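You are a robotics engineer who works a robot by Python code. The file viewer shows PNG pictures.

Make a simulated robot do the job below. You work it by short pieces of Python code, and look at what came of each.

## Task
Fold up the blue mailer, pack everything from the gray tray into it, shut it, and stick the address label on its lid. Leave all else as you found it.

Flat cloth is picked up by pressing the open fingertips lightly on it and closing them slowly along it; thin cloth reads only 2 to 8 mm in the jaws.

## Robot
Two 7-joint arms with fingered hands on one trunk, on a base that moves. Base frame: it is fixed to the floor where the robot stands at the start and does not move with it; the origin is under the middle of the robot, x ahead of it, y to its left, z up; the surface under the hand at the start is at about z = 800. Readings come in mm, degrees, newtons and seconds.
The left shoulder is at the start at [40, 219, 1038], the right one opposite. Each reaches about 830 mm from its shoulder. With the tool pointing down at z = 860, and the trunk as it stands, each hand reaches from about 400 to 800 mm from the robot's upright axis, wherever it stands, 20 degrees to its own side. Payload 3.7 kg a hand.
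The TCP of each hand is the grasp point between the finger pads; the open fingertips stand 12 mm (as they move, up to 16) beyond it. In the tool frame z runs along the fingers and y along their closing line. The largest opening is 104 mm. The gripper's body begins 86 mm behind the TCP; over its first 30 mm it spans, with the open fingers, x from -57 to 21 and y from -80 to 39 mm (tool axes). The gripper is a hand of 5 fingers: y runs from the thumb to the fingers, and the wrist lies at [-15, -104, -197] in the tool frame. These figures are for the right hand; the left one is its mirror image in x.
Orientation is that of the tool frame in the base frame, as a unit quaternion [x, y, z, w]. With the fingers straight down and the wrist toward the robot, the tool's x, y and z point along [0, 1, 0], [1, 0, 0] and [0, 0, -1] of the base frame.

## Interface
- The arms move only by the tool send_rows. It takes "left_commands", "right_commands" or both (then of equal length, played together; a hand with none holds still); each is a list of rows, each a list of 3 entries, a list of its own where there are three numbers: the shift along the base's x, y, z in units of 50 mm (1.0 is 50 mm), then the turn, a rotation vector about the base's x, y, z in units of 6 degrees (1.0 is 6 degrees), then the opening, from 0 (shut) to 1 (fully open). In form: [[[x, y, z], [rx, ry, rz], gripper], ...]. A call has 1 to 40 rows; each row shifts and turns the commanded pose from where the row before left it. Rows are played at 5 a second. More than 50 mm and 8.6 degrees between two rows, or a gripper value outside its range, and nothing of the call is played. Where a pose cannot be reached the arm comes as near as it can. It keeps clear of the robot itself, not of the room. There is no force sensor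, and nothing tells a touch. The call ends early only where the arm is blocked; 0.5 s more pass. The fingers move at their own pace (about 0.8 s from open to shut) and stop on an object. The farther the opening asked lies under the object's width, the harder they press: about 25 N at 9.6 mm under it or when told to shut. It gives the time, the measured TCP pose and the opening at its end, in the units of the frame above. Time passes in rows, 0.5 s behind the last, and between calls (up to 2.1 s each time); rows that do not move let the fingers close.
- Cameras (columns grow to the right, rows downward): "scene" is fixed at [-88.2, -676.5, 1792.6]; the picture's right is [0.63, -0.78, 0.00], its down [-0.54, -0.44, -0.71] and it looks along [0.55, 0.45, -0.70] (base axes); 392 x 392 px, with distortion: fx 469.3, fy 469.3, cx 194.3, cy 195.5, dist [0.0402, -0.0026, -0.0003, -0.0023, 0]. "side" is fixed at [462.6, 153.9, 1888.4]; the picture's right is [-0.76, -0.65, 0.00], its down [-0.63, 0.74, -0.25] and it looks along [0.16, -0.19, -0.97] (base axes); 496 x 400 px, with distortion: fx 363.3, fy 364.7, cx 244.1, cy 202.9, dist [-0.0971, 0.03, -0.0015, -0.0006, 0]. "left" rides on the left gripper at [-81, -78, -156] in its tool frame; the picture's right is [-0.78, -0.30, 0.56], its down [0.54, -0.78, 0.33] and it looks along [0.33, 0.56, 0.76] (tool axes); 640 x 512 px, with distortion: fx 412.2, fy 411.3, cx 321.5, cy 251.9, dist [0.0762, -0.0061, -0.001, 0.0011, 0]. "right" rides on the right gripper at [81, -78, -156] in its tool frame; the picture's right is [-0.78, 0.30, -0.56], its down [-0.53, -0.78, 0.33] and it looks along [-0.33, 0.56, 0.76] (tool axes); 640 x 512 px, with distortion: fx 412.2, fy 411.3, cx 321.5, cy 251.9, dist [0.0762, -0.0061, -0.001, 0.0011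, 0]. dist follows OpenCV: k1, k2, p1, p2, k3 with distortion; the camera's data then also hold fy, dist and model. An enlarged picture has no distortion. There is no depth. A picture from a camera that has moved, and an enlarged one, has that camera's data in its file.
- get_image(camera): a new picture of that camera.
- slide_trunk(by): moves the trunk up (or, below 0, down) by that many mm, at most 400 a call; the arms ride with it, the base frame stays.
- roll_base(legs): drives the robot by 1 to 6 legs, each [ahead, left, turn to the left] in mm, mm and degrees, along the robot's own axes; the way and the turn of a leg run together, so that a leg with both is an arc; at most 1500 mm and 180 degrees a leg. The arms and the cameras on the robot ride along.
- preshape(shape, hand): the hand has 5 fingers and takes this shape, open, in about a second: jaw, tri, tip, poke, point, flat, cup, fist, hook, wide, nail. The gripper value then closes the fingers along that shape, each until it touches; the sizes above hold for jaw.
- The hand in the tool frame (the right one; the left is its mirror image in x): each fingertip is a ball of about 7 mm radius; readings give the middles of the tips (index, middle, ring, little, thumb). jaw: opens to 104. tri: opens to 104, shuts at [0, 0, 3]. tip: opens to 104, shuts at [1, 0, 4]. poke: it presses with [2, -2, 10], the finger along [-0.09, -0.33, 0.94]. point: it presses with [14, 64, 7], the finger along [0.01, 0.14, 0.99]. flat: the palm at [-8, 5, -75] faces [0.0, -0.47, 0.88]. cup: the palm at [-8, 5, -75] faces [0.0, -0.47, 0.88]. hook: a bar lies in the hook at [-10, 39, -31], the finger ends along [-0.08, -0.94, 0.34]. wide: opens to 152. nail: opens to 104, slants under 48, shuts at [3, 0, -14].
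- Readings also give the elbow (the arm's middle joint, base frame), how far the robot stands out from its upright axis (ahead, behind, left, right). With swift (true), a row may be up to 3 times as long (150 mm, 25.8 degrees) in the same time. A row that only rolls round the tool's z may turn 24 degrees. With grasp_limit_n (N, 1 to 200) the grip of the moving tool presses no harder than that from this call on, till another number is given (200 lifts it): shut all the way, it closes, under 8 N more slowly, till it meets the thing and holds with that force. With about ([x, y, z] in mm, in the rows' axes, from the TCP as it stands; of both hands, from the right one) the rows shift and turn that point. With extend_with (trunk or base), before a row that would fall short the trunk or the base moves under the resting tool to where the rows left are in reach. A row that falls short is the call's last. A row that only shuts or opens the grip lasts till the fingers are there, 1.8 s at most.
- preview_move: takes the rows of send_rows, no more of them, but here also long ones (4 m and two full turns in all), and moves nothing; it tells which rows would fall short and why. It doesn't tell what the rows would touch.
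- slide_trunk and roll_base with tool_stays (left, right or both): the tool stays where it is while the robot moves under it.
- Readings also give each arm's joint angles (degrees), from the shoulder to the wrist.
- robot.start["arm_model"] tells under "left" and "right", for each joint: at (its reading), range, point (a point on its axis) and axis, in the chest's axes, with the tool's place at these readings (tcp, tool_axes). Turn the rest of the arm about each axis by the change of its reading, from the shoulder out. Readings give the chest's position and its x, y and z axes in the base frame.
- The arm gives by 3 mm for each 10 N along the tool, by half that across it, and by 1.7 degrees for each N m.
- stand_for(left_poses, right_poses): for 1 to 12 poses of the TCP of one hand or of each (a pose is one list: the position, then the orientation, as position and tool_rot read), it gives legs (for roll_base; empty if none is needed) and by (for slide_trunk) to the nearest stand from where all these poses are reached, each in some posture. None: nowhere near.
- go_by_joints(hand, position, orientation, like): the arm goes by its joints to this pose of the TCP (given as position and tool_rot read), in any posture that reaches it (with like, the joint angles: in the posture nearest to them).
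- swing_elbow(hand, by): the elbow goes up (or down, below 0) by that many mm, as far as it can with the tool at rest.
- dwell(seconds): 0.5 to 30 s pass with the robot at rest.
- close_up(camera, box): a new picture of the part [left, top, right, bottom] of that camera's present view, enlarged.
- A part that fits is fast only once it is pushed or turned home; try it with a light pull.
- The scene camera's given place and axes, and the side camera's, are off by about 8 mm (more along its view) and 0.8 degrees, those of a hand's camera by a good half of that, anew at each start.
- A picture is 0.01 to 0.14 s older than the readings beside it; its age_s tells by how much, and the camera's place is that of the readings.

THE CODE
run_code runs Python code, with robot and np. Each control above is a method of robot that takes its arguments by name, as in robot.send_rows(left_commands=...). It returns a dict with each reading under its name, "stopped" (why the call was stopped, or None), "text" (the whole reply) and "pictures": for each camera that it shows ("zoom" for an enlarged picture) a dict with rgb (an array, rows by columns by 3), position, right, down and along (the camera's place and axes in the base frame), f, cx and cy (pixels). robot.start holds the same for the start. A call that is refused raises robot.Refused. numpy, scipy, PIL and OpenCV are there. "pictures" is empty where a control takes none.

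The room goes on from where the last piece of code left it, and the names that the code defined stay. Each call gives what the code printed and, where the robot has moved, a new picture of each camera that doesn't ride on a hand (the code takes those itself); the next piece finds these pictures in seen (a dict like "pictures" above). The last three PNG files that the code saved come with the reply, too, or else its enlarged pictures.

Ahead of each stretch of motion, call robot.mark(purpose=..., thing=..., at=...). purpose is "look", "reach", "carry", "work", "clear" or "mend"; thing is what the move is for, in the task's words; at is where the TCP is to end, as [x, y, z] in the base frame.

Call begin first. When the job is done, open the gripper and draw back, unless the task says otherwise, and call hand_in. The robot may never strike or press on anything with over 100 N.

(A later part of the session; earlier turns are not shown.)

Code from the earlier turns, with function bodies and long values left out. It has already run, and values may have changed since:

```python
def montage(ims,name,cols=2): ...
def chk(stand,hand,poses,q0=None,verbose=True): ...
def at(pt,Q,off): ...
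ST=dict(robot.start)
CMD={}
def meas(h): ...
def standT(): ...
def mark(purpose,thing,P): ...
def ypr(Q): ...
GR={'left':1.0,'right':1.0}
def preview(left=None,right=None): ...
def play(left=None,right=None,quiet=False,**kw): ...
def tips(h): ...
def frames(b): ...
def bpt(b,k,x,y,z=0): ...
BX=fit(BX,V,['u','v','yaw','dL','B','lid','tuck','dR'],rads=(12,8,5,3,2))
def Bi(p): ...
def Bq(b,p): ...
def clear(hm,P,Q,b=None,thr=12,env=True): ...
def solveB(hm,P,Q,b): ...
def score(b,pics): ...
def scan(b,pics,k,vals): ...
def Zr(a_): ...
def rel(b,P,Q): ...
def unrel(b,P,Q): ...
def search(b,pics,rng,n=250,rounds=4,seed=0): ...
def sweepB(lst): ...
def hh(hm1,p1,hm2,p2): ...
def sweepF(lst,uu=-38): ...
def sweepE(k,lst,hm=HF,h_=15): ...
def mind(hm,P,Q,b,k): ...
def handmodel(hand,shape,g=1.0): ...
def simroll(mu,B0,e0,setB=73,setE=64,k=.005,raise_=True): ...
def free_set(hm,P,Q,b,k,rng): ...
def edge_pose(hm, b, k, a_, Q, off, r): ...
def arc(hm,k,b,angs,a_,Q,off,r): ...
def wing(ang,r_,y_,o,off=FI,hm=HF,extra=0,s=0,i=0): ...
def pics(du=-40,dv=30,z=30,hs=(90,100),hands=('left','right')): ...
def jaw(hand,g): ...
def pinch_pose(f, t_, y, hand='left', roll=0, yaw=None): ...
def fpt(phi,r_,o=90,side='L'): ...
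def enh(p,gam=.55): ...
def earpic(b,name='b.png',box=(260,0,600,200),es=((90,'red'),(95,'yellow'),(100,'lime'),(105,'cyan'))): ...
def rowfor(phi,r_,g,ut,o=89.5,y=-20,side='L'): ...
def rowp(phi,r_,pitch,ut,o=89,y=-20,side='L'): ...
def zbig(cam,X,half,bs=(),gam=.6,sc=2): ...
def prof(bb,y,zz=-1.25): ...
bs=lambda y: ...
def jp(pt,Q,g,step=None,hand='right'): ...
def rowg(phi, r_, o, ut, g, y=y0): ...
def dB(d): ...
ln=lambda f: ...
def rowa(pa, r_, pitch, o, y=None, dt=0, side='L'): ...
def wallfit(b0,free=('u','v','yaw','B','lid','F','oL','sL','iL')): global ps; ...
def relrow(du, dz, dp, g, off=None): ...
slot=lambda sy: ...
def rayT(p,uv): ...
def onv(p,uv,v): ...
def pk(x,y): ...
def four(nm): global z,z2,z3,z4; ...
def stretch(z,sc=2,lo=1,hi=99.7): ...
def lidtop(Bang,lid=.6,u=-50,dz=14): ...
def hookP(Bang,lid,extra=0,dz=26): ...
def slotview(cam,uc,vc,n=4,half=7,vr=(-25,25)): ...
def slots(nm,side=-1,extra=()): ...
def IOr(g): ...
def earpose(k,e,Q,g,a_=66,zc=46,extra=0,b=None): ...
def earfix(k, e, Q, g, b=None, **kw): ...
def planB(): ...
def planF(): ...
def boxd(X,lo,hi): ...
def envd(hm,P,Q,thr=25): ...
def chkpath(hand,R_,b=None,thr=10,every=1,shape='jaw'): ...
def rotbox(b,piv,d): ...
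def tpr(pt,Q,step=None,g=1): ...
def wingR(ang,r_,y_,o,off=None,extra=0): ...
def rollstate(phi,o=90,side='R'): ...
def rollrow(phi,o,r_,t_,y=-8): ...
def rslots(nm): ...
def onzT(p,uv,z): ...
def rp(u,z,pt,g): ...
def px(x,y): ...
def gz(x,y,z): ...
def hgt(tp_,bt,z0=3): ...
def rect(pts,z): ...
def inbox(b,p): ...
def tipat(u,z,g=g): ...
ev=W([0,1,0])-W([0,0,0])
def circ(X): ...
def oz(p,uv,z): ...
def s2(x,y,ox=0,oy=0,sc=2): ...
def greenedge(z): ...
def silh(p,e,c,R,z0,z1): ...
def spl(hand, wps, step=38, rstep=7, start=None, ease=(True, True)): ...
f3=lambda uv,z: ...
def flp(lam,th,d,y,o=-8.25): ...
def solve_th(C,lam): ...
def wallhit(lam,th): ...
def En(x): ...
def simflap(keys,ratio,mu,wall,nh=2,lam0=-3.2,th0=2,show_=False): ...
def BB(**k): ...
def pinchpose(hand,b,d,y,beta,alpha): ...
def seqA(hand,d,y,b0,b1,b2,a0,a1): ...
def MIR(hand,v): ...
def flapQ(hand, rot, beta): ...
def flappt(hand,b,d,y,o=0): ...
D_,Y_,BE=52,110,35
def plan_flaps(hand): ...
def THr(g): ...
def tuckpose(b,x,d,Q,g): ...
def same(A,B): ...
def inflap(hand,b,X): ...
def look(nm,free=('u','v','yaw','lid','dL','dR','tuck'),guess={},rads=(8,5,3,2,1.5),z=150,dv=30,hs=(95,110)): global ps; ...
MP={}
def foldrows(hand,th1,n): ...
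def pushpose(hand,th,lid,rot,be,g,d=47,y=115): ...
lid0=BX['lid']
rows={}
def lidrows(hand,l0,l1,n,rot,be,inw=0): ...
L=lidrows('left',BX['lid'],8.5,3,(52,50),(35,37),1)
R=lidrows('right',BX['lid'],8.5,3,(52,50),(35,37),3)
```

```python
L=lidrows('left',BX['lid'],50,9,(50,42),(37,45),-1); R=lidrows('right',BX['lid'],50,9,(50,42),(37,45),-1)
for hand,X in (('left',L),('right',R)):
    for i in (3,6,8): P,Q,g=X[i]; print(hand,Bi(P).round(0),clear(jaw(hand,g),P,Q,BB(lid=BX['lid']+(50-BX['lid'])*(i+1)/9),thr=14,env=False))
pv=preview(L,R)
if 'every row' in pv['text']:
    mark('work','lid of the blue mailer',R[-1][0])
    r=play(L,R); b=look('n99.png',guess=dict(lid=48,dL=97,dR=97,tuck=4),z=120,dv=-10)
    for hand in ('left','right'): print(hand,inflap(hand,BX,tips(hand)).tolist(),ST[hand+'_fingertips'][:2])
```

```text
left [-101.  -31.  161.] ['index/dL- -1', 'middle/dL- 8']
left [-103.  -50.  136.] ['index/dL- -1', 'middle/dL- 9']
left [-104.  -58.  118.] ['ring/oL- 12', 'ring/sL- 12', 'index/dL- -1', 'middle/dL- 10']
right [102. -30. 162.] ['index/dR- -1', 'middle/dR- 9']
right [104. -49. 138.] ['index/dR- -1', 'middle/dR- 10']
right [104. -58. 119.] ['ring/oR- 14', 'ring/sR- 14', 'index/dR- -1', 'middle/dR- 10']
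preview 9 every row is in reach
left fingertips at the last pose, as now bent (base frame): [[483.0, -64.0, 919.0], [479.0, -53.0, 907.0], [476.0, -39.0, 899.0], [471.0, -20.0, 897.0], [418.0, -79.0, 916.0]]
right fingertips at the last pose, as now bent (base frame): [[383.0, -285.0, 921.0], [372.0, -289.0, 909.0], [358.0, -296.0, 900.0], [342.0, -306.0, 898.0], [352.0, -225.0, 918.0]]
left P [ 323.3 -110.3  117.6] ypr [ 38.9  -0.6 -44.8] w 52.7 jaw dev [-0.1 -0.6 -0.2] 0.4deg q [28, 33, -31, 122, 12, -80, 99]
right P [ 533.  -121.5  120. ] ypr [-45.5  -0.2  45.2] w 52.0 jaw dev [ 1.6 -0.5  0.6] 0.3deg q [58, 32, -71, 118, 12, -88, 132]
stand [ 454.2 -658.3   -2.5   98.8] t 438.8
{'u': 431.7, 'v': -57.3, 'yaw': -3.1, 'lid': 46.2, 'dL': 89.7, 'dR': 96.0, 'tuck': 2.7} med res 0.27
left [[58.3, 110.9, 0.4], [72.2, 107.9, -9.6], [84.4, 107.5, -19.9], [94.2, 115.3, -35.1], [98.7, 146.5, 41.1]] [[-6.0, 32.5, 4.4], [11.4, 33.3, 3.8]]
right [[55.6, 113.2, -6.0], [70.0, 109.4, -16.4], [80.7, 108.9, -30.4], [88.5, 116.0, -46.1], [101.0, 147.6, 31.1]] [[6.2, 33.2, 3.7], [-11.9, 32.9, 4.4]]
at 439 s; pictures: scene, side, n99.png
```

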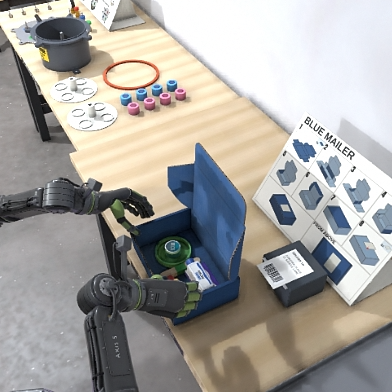

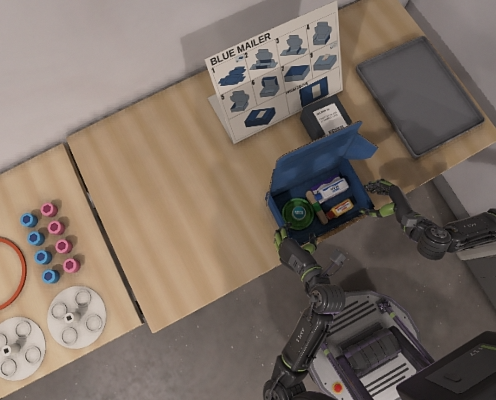

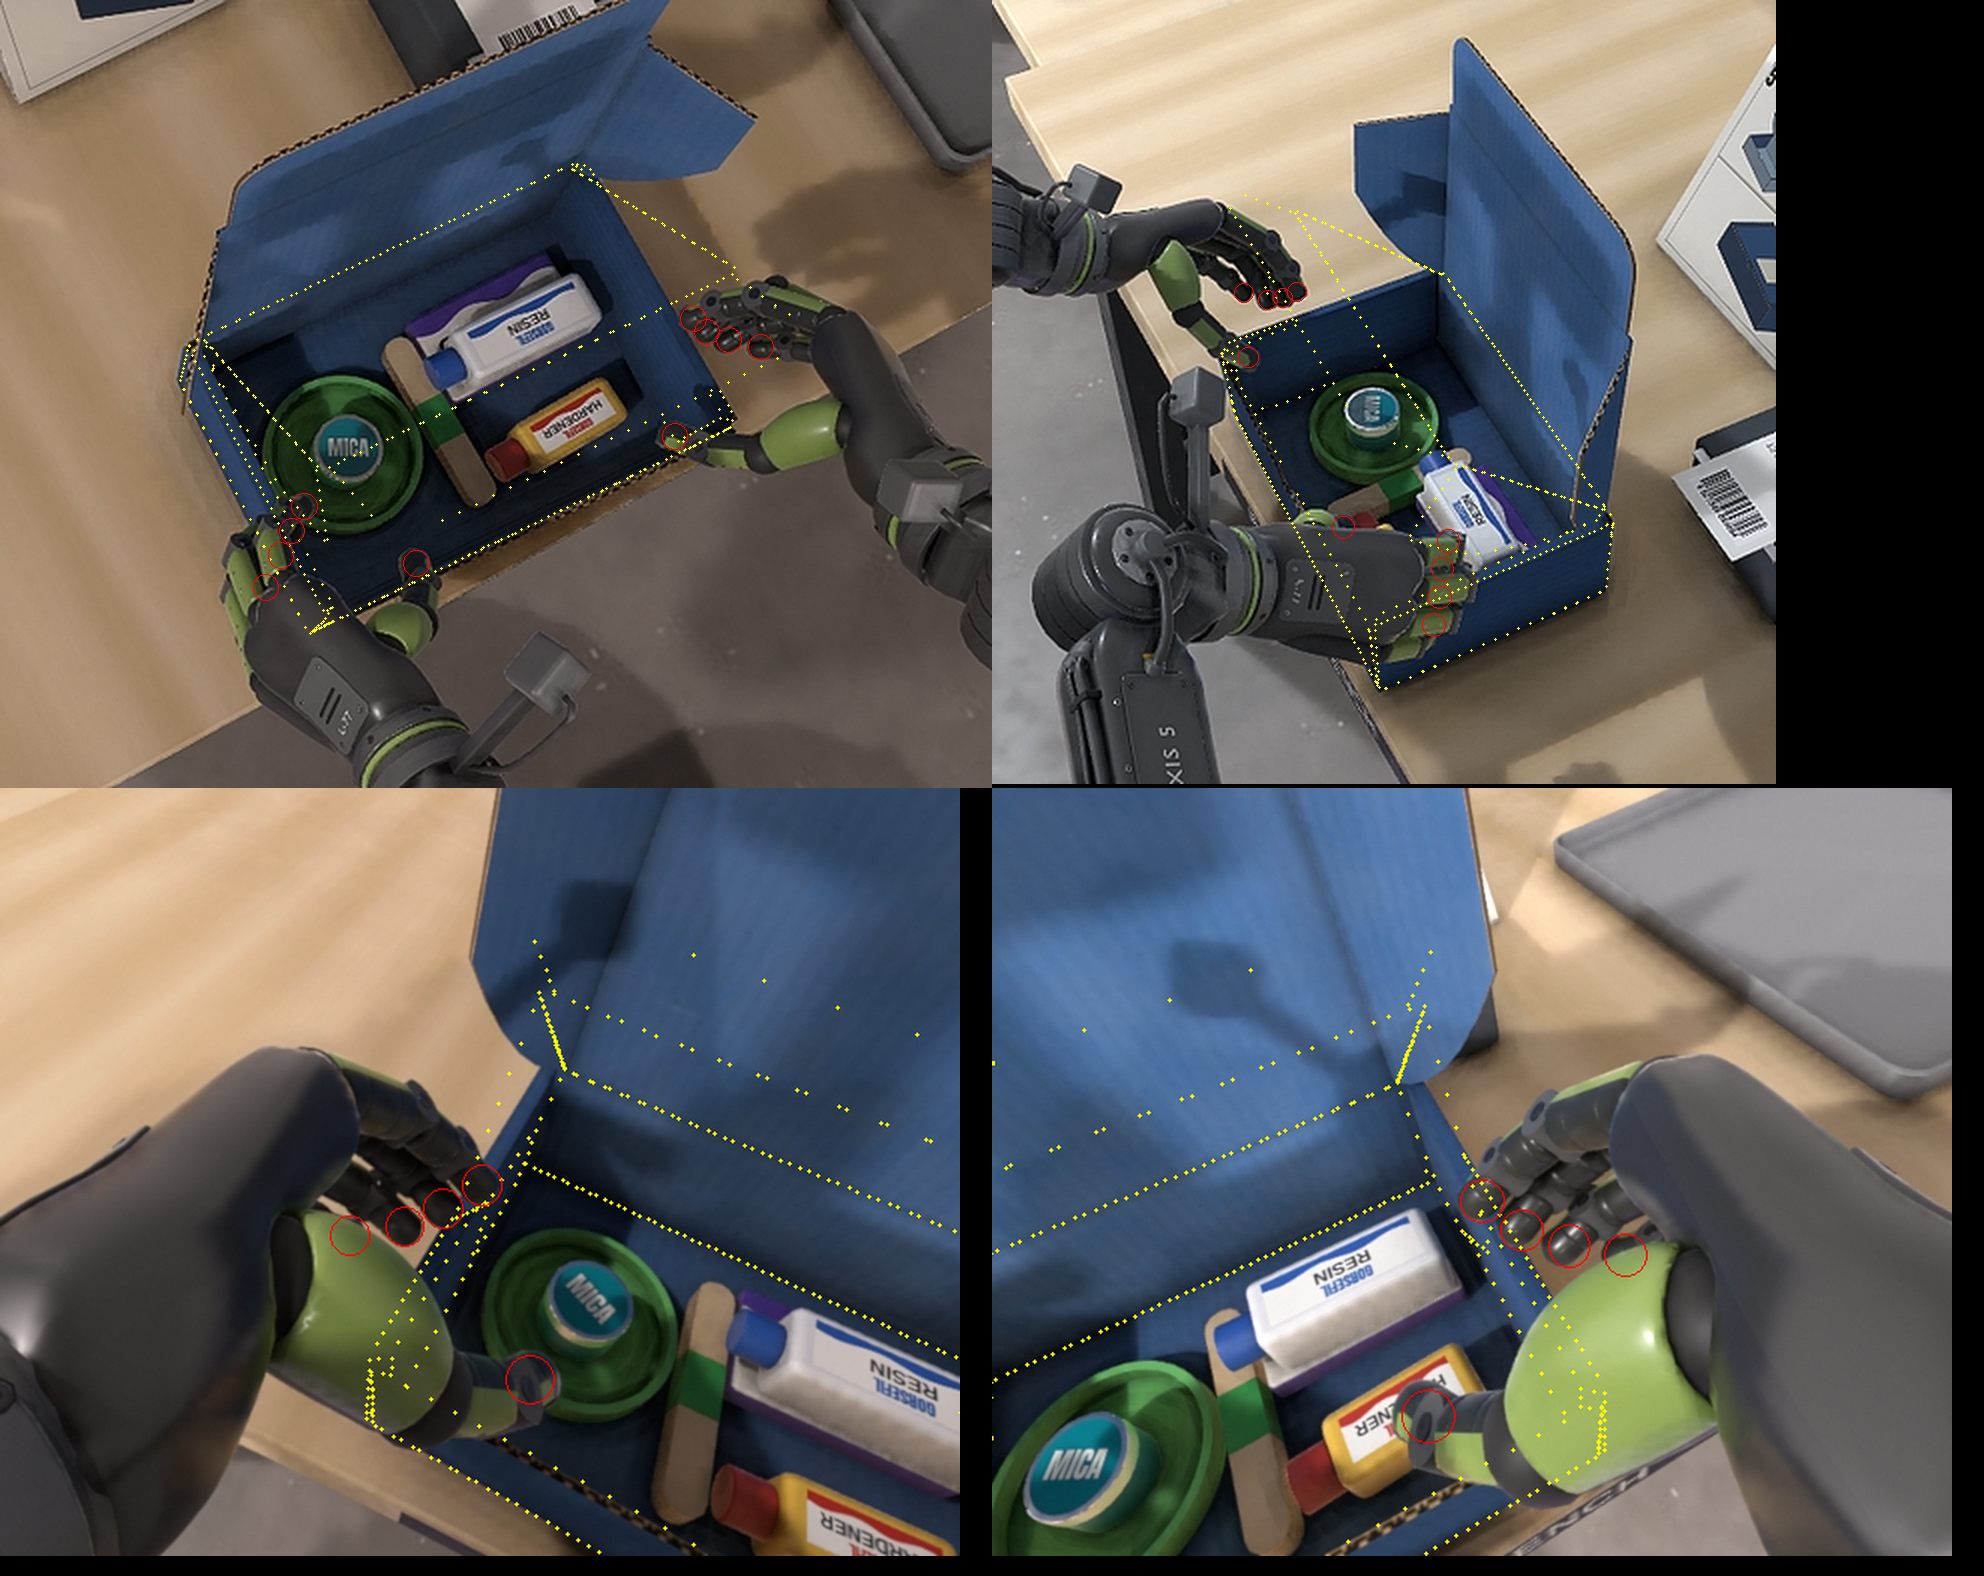

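```python
b=look('n100.png',guess=dict(lid=0,dL=45,dR=45,tuck=0),rads=(14,10,6,4,3,2,1.5),free=('u','v','yaw','lid','dL','dR','tuck','F','B'))
im1,_=zbig('right',bpt(BX,'B',122,163.5),45,sc=1); im2,_=zbig('left',bpt(BX,'B',-122,163.5),45,sc=1); im3,_=zbig('scene',bpt(BX,'B',122,163.5),10,sc=1); im4,_=zbig('side',bpt(BX,'B',122,163.5),8,sc=1)
montage([im2,im1,im3,im4],'n101.png',2)
```

```text
{'u': 431.4, 'v': -57.1, 'yaw': -3.1, 'lid': -0.0, 'dL': 53.5, 'dR': 53.8, 'tuck': 1.7, 'F': 86.9, 'B': 88.1} med res 0.28
at 439 s; pictures: n100.png, n101.png
```

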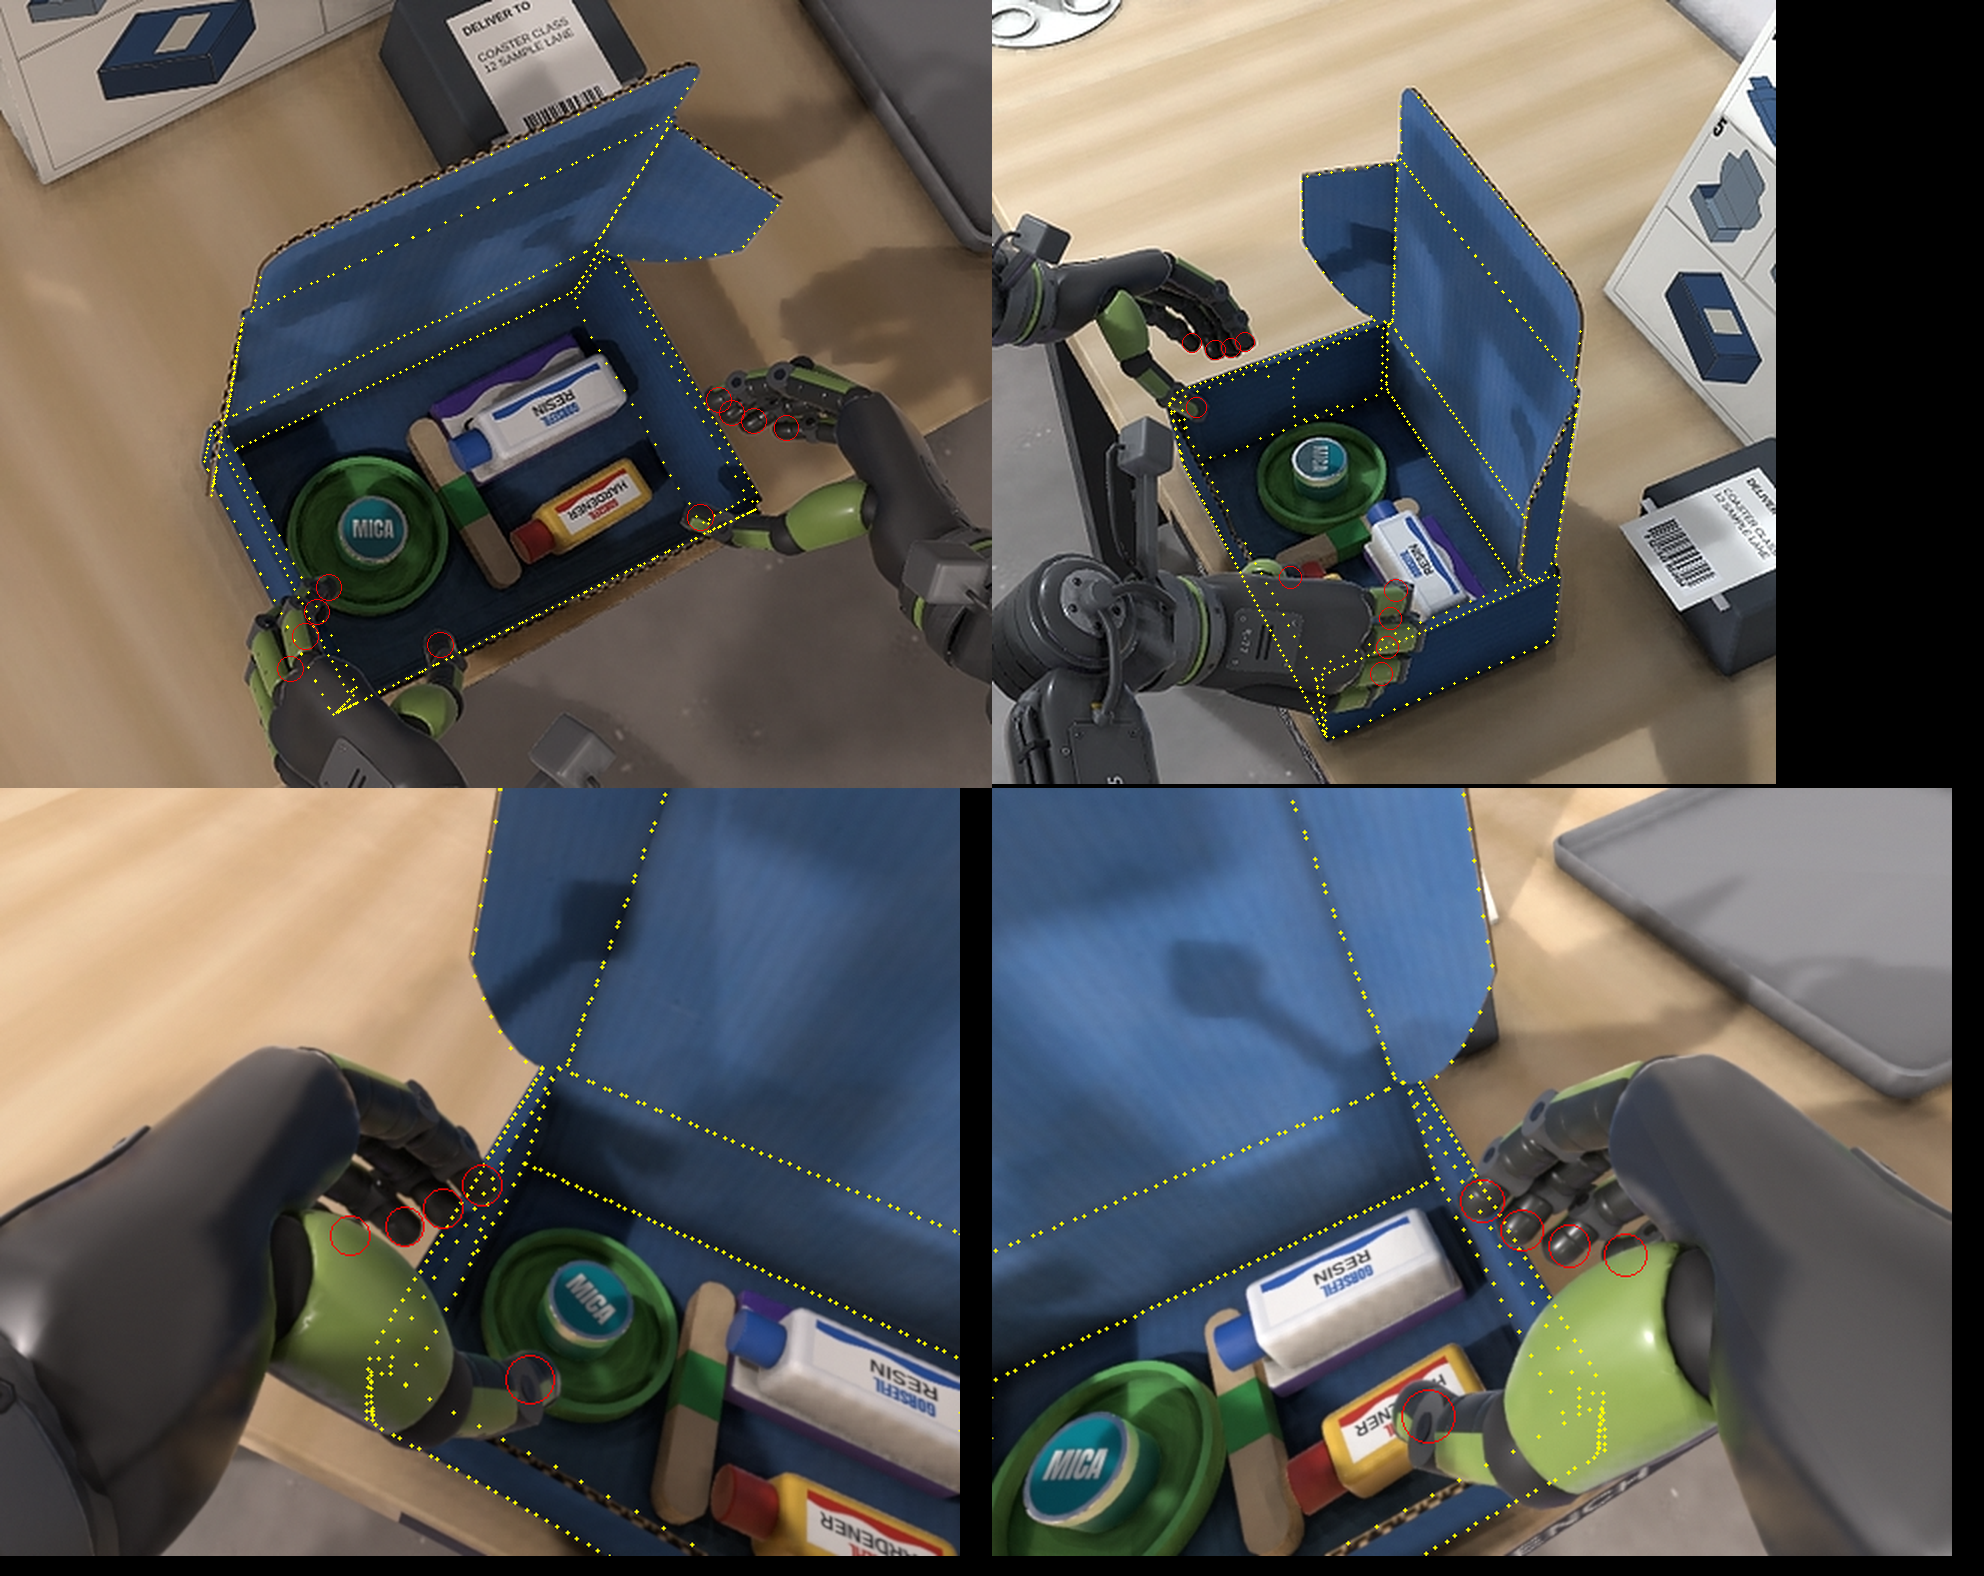

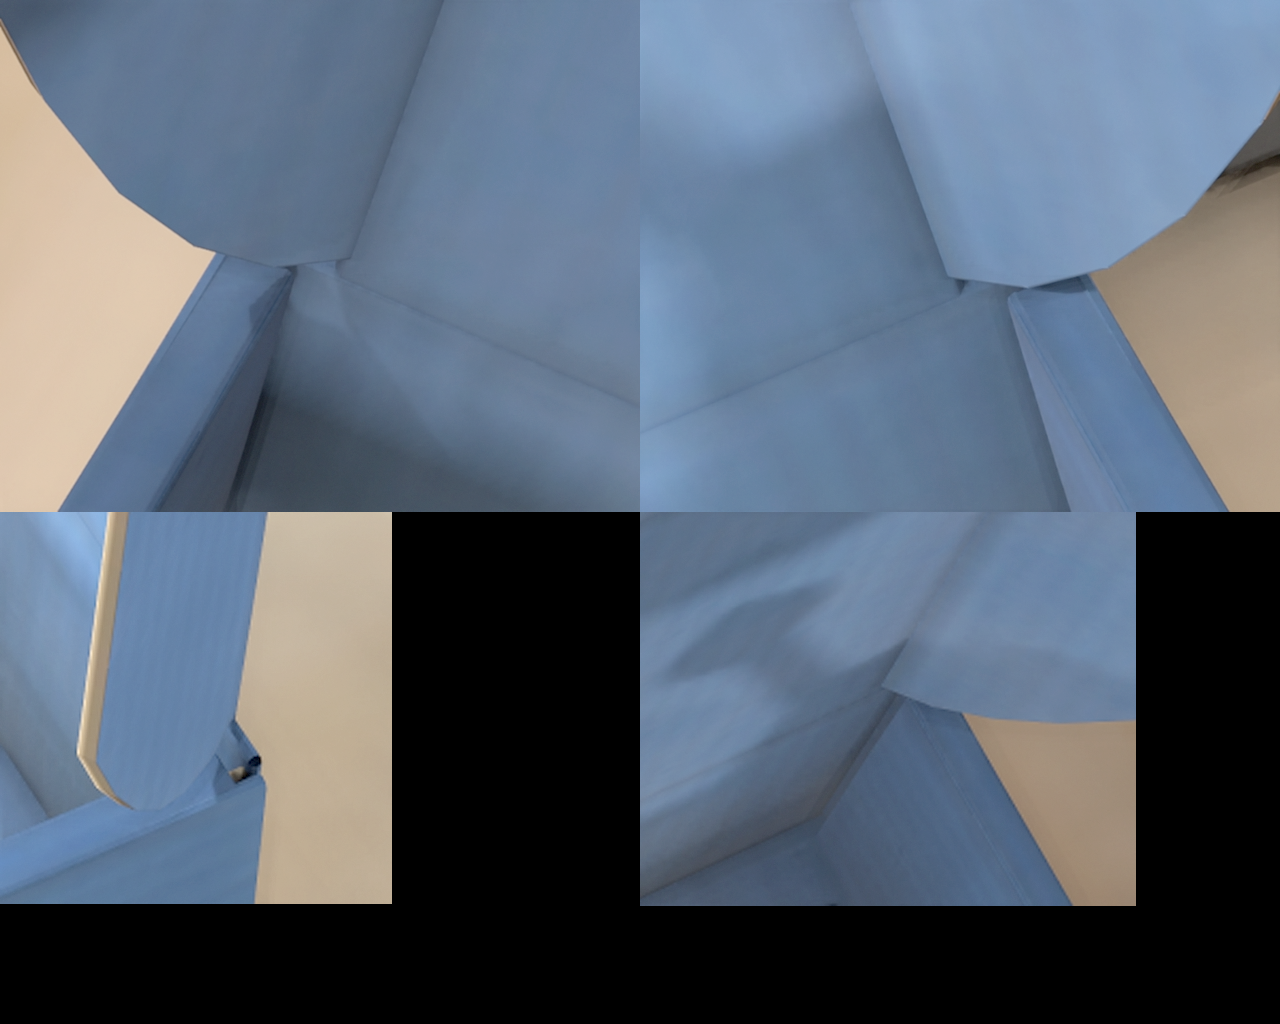

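```python
D2,Y2=53,120
def ppose(hand,th_,lid,rot,be,d=D2,y=Y2,o=0):
    b=BB(dR=th_,dL=th_,lid=lid); return b,at(flappt(hand,b,d,y,o),flapQ(hand,rot,be),[0,-.5,3.5])
KEY=[(54,0,48,42),(92,0,64,42),(92,22,64,30),(91,44,64,18)]
for hand in ('right','left'):
    S=[ppose(hand,*k) for k in KEY]
    for b,(P,Q) in S: print(hand,Bi(P).round(0),ypr(Q),'wrist',Bi(P+Q.apply(MIR(hand,[-15,-104,-197]))).round(0),clear(jaw(hand,.03),P,Q,b,thr=12,env=False))
    chk(standT(),hand,[('',pq) for b,pq in S],q0=np.array(ST[hand+'_joint angles']))
b,(P,Q)=S[-1]
for tk_ in (20,40,60,80,95,105,112): print(tk_,mind(jaw('left',.03),P,Q,BB(dR=91,dL=91,lid=44,tuck=tk_),'tuck'))
```

```text
right [155.  48. 202.] [-50.8   0.4  48.3] wrist [ 182. -139.  322.] ['index/dR- 0', 'middle/dR- 2', 'ring/dR- 5', 'thumb/dR+ -1']
right [121.  37. 203.] [-66.9   0.3  48.4] wrist [  96. -150.  322.] ['index/dR- -2', 'middle/dR- 3', 'ring/dR- 11', 'thumb/dR+ -4']
right [121.  -5. 175.] [-66.8   0.4  60.4] wrist [ 106. -211.  259.] ['index/dR- -2', 'middle/dR- 2', 'ring/dR- 9', 'thumb/dR+ -5']
right [122. -34. 133.] [-66.6   0.6  72.4] wrist [ 113. -252.  178.] ['little/oR- 12', 'little/sR- 12', 'index/dR- -1', 'middle/dR- 1', 'ring/dR- 8', 'thumb/dR+ -5']
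right  err 0.0 margin 32 [ 57.  25. -47.  99.  14. -83. 111.] elbow [ 293. -338. -146.] wrist [ 456. -132.  -15.]
right  err 0.0 margin 19 [ 47.  -2. -31.  95. -21. -96. 103.] elbow [ 280. -197. -204.] wrist [446. -46. -15.]
right  err 0.0 margin 22 [ 30.  -1. -31. 108. -32. -85. 109.] elbow [ 212. -202. -265.] wrist [384. -55. -78.]
right  err 0.0 margin 23 [ 14.  -0. -32. 111. -44. -66. 122.] elbow [ 133. -208. -302.] wrist [ 343.  -61. -158.]
left [-155.   48.  202.] [ 44.6   0.4 -48.3] wrist [-182. -139.  322.] ['index/dL- 0', 'middle/dL- 2', 'ring/dL- 5', 'thumb/dL+ -1']
left [-121.   37.  203.] [ 60.7   0.3 -48.4] wrist [ -96. -150.  322.] ['index/dL- -2', 'middle/dL- 3', 'ring/dL- 11', 'thumb/dL+ -4']
left [-121.   -5.  175.] [ 60.5   0.4 -60.4] wrist [-106. -211.  259.] ['index/dL- -2', 'middle/dL- 2', 'ring/dL- 9', 'thumb/dL+ -5']
left [-122.  -34.  133.] [ 60.3   0.6 -72.4] wrist [-113. -252.  178.] ['little/oL- 12', 'little/sL- 12', 'index/dL- -1', 'middle/dL- 1', 'ring/dL- 8', 'thumb/dL+ -5']
left  err 0.0 margin 38 [ 48.  31. -30. 100.  19. -77.  95.] elbow [ 256.  373. -172.] wrist [460. 232. -15.]
left  err 0.0 margin 22 [ 44.  10. -24. 102. -10. -93.  97.] elbow [ 269.  268. -213.] wrist [448. 146. -15.]
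left  err 0.0 margin 29 [ 26.   7. -18. 115. -19. -79.  99.] elbow [ 192.  252. -276.] wrist [387. 157. -78.]
left  err 0.0 margin 26 [  9.   6. -15. 118. -28. -57. 110.] elbow [ 107.  247. -308.] wrist [ 346.  164. -158.]
20 (np.float64(56.10763605547552), np.str_('index'))
40 (np.float64(37.8747322311788), np.str_('thumb'))
60 (np.float64(19.538947159632393), np.str_('thumb'))
80 (np.float64(6.075353574488052), np.str_('thumb'))
95 (np.float64(-1.089536477916587), np.str_('thumb'))
105 (np.float64(-3.4602237344673696), np.str_('thumb'))
112 (np.float64(-4.258912816181551), np.str_('thumb'))
at 439 s; pictures: none, as the robot has not moved
```

```python
for d_,y_ in ((54,95),(54,103),(54,110),(57,103)):
  for lid_ in (36,42):
    for be_ in (10,20,30):
        b,(P,Q)=ppose('left',91,lid_,63,be_,d_,y_); hm=jaw('left',.03)
        print(d_,y_,lid_,be_,'wall %.0f'%min(mind(hm,P,Q,b,k)[0] for k in ('oL','sL','iL','F')),'tuck',[round(mind(hm,P,Q,BB(dR=91,dL=91,lid=lid_,tuck=t_),'tuck')[0]) for t_ in (80,95,108)],'flap %.0f'%mind(hm,P,Q,b,'dL')[0],'wrist',Bi(P+Q.apply([15,-104,-197])).round(0))
```

```text
54 95 36 10 wall 4 tuck [35, 25, 18] flap -6 wrist [-119. -235.  146.]
54 95 36 20 wall 9 tuck [23, 15, 11] flap -7 wrist [-116. -229.  180.]
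54 95 36 30 wall 15 tuck [10, 5, 3] flap -7 wrist [-111. -218.  213.]
54 95 42 10 wall 2 tuck [28, 19, 13] flap -7 wrist [-119. -239.  135.]
54 95 42 20 wall 4 tuck [16, 9, 6] flap -8 wrist [-116. -234.  169.]
54 95 42 30 wall 7 tuck [4, 0, -1] flap -9 wrist [-111. -223.  202.]
54 103 36 10 wall 9 tuck [31, 20, 13] flap -6 wrist [-119. -239.  152.]
54 103 36 20 wall 14 tuck [20, 12, 7] flap -7 wrist [-116. -234.  187.]
54 103 36 30 wall 21 tuck [8, 3, 1] flap -7 wrist [-111. -223.  219.]
54 103 42 10 wall 2 tuck [24, 15, 9] flap -7 wrist [-119. -244.  141.]
54 103 42 20 wall 7 tuck [13, 7, 3] flap -8 wrist [-116. -239.  176.]
54 103 42 30 wall 12 tuck [2, -2, -3] flap -7 wrist [-111. -228.  208.]
54 110 36 10 wall 14 tuck [27, 16, 9] flap -6 wrist [-119. -243.  158.]
54 110 36 20 wall 19 tuck [17, 8, 4] flap -7 wrist [-116. -238.  192.]
54 110 36 30 wall 26 tuck [6, 1, -1] flap -6 wrist [-111. -227.  225.]
54 110 42 10 wall 5 tuck [21, 11, 5] flap -7 wrist [-119. -249.  146.]
54 110 42 20 wall 10 tuck [11, 4, 1] flap -7 wrist [-116. -243.  181.]
54 110 42 30 wall 16 tuck [0, -3, -4] flap -6 wrist [-111. -233.  214.]
57 103 36 10 wall 8 tuck [33, 22, 15] flap -5 wrist [-119. -242.  150.]
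57 103 36 20 wall 13 tuck [22, 14, 9] flap -5 wrist [-116. -236.  185.]
57 103 36 30 wall 19 tuck [10, 5, 3] flap -6 wrist [-111. -225.  218.]
57 103 42 10 wall 2 tuck [26, 17, 11] flap -6 wrist [-119. -247.  139.]
57 103 42 20 wall 6 tuck [15, 9, 5] flap -7 wrist [-116. -241.  174.]
57 103 42 30 wall 11 tuck [4, 0, -1] flap -7 wrist [-111. -230.  207.]
at 439 s; pictures: none, as the robot has not moved
```

```python
D2,Y2=55,108; BE2=36
tg={hand:ppose(hand,BX['dR' if hand=='right' else 'dL'],BX['lid'],48,BE2,D2,Y2)[1] for hand in ('left','right')}
rows={}
for hand in ('left','right'):
    P,Q=tg[hand]; rows[hand]=spl(hand,[(P+Q.apply([0,0,-48]),Q,.5,30),(P,Q,.5)],step=34)
L,R=same(rows['left'],rows['right'])
chkpath('right',R,thr=16); chkpath('left',L,thr=16); pv=preview(L,R)
ok=all(mind(jaw(hd_,.5),p_,q_,BX,k)[0]>8 for hd_,X in (('left',L),('right',R)) for p_,q_,g_ in X for k in ('dL','dR','lid','sL','sR','F'))
if ok and 'every row' in pv['text']:
    mark('mend','dust flaps of the blue mailer',R[-1][0])
    r=play(L,R); b=look('n102.png')
    for hand in ('left','right'): print(hand,inflap(hand,BX,tips(hand)).tolist(),inflap(hand,BX,meas(hand)[0]))
```

```text
[111. -51. 130.] [-46.  -0.  46.] 0.5 [] []
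[125. -38. 146.] [-47.   0.  47.] 0.5 [] []
[142. -21. 168.] [-48.   0.  50.] 0.5 [] []
[160.  -4. 190.] [-49.   0.  52.] 0.5 ['index/dR- 14'] []
[174.  15. 208.] [-51.   0.  54.] 0.5 [] []
[168.  33. 203.] [-51.   0.  54.] 0.5 [] []
[161.  41. 195.] [-51.   0.  54.] 0.5 [] []
[156.  46. 190.] [-51.   0.  54.] 0.5 [] []
[-113.  -51.  128.] [ 40.  -0. -46.] 0.5 [] []
[-126.  -38.  145.] [ 40.   0. -47.] 0.5 [] []
[-143.  -21.  167.] [ 42.   0. -50.] 0.5 [] []
[-161.   -4.  190.] [ 43.   0. -52.] 0.5 ['index/dL- 14'] []
[-174.   15.  208.] [ 44.   0. -54.] 0.5 [] []
[-168.   33.  203.] [ 44.   0. -54.] 0.5 [] []
[-161.   41.  195.] [ 44.   0. -54.] 0.5 [] []
[-157.   46.  190.] [ 44.   0. -54.] 0.5 [] []
preview 8 every row is in reach
left fingertips at the last pose, as now bent (base frame): [[599.0, -56.0, 993.0], [595.0, -47.0, 979.0], [591.0, -35.0, 968.0], [584.0, -18.0, 963.0], [536.0, -79.0, 988.0]]
right fingertips at the last pose, as now bent (base frame): [[453.0, -378.0, 993.0], [443.0, -381.0, 980.0], [431.0, -386.0, 968.0], [414.0, -393.0, 963.0], [429.0, -315.0, 989.0]]
left P [278.4  -3.1 190.3] ypr [ 45.   -0.4 -54.1] w 52.7 jaw dev [ 0.7 -0.7  0.1] 0.6deg q [41, 30, -25, 104, 17, -71, 97]
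right P [588.4 -19.4 191.1] ypr [-50.9   0.7  53.8] w 52.0 jaw dev [-1.6  0.2  0.9] 0.6deg q [64, 34, -63, 103, 16, -75, 129]
stand [ 454.2 -658.3   -2.5   99.1] t 440.9
{'u': 430.9, 'v': -57.2, 'yaw': -3.1, 'lid': 0.1, 'dL': 53.0, 'dR': 54.1, 'tuck': 1.2} med res 0.26
left [[47.2, 113.2, -30.8], [57.4, 99.2, -32.8], [68.9, 88.3, -34.6], [87.8, 83.6, -37.3], [58.1, 108.2, 35.6]] [[ 57.1 110.2   0.9]]
right [[47.0, 114.9, -32.7], [56.7, 99.7, -33.8], [69.8, 88.4, -37.8], [87.8, 83.9, -41.1], [58.3, 108.3, 34.1]] [[ 56.9 111.   -0.4]]
at 441 s; pictures: scene, side, n102.png
```

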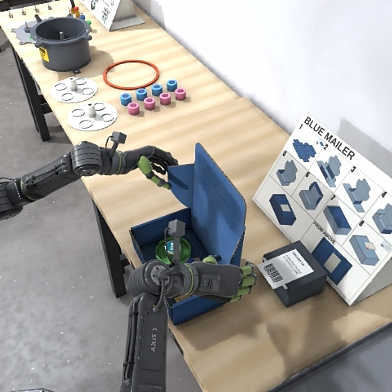

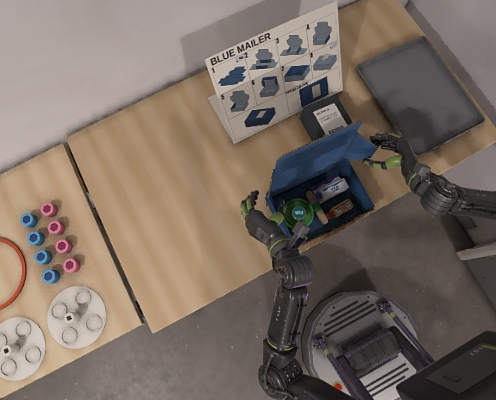

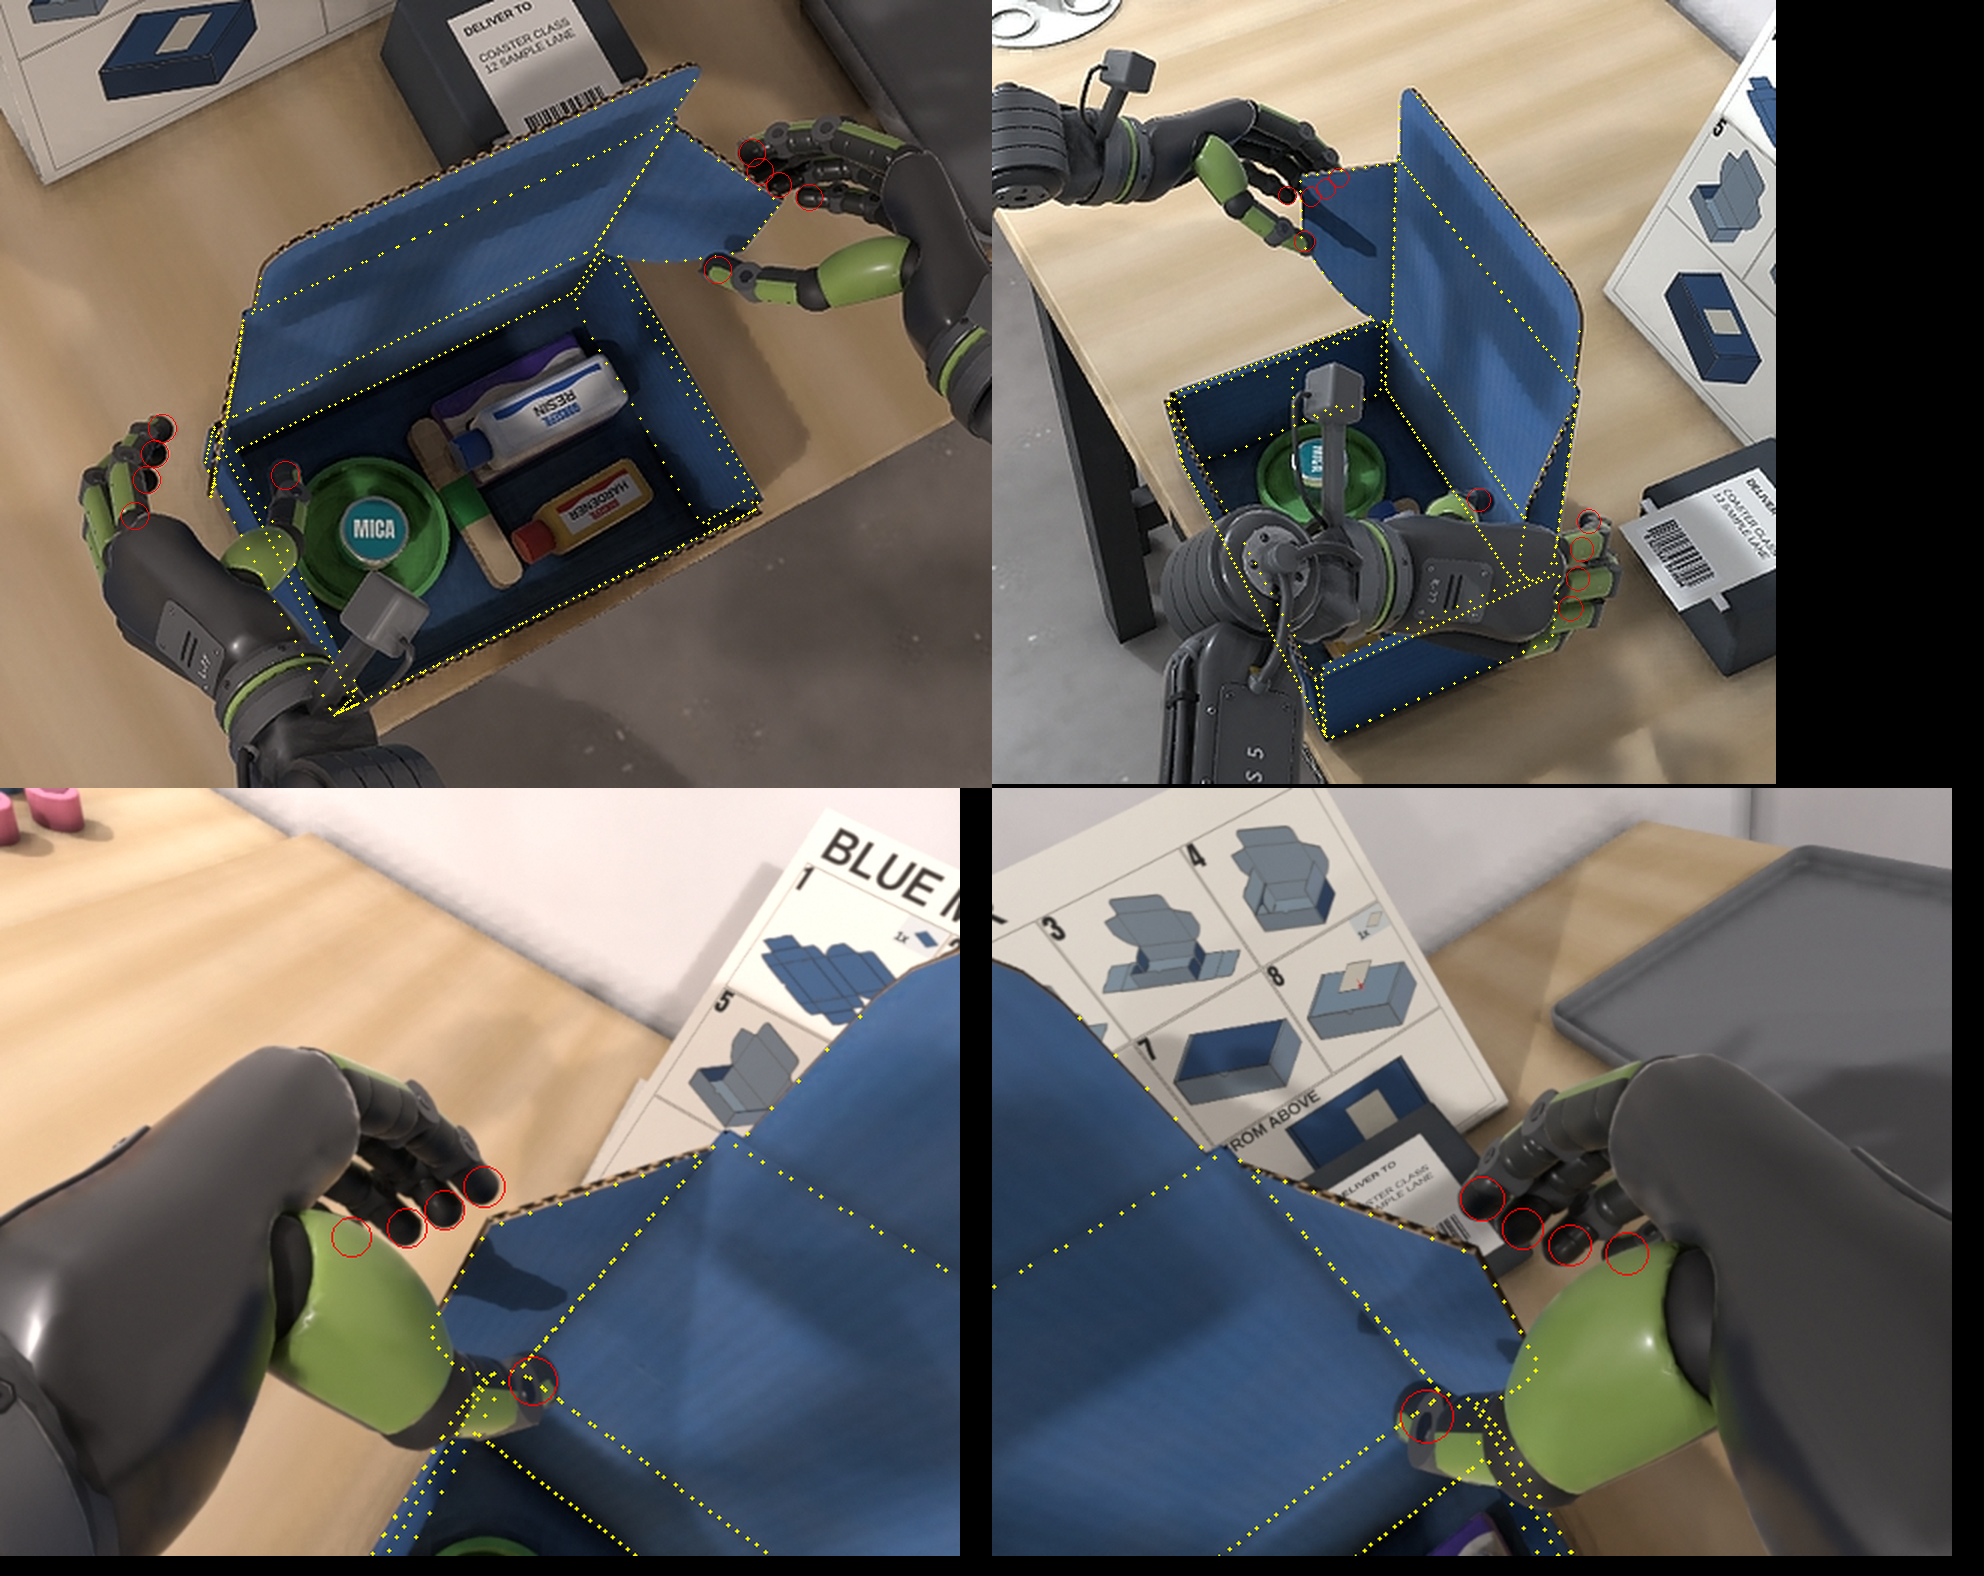

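```python
rows={}
for hand in ('left','right'):
    P,Q=CMD[hand]; MP[hand]=inflap(hand,BX,P+Q.apply([0,-.5,3.5]))[0]; th0=BX['dR' if hand=='right' else 'dL']; d_,y_,o_=MP[hand]; print(hand,MP[hand])
    out=[(P,Q,0.)]*2
    for t in np.linspace(0,1,6)[1:]:
        out.append((*ppose(hand,th0+(97-th0)*t,BX['lid'],48+(65-48)*t,BE2,d_,y_,o_)[1],0.))
    rows[hand]=out
pv=preview(rows['left'],rows['right'])
if 'every row' in pv['text']:
    mark('work','dust flaps of the blue mailer',rows['right'][-1][0])
    r=play(rows['left'],rows['right'],grasp_limit_n=12); b=look('n103.png',guess=dict(dL=93,dR=93))
    for hand in ('left','right'): print(hand,inflap(hand,BX,tips(hand)).tolist(),ST[hand+'_fingertips'])
```

```text
left [ 54.2 108.1   0.6]
right [ 55.1 108.1  -0.9]
preview 7 every row is in reach
left fingertips at the last pose, as now bent (base frame): [[569.0, -79.0, 993.0], [563.0, -72.0, 979.0], [555.0, -62.0, 969.0], [544.0, -47.0, 963.0], [516.0, -120.0, 989.0]]
right fingertips at the last pose, as now bent (base frame): [[449.0, -341.0, 994.0], [440.0, -341.0, 980.0], [426.0, -342.0, 968.0], [408.0, -344.0, 963.0], [445.0, -274.0, 989.0]]
left P [313.  -14.9 190.9] ypr [ 62.4   0.1 -54.3] w 0.2 jaw dev [-4.   0.3  0.4] 0.6deg q [43, 19, -33, 106, -8, -90, 112]
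right P [552.5 -27.9 190. ] ypr [-68.2   0.7  54. ] w 0.0 jaw dev [ 2.5  0.9 -0.5] 0.8deg q [66, 19, -67, 99, 5, -98, 142]
stand [ 454.2 -658.3   -2.5   98.7] t 444.3
{'u': 430.1, 'v': -58.3, 'yaw': -3.7, 'lid': -1.4, 'dL': 92.8, 'dR': 95.2, 'tuck': 2.5} med res 0.30
left [[48.5, 112.5, -6.2], [58.5, 98.9, -7.6], [73.5, 85.9, -8.6], [87.1, 78.9, -19.5], [58.5, 108.8, 6.1]] [[-6.6, 9.5, 4.3], [9.9, 6.0, 3.5], [28.2, -0.2, -1.2], [43.4, 3.3, -11.7], [-2.0, -6.0, 3.2]]
right [[45.4, 111.0, -5.5], [57.1, 97.0, -8.9], [69.7, 86.0, -9.9], [84.0, 79.9, -23.0], [57.7, 108.2, 5.4]] [[6.9, 7.1, 5.9], [-11.2, 3.7, 3.6], [-26.5, -2.1, -0.1], [-42.1, 1.9, -12.5], [2.1, -8.6, 2.9]]
at 444 s; pictures: scene, side, n103.png
```

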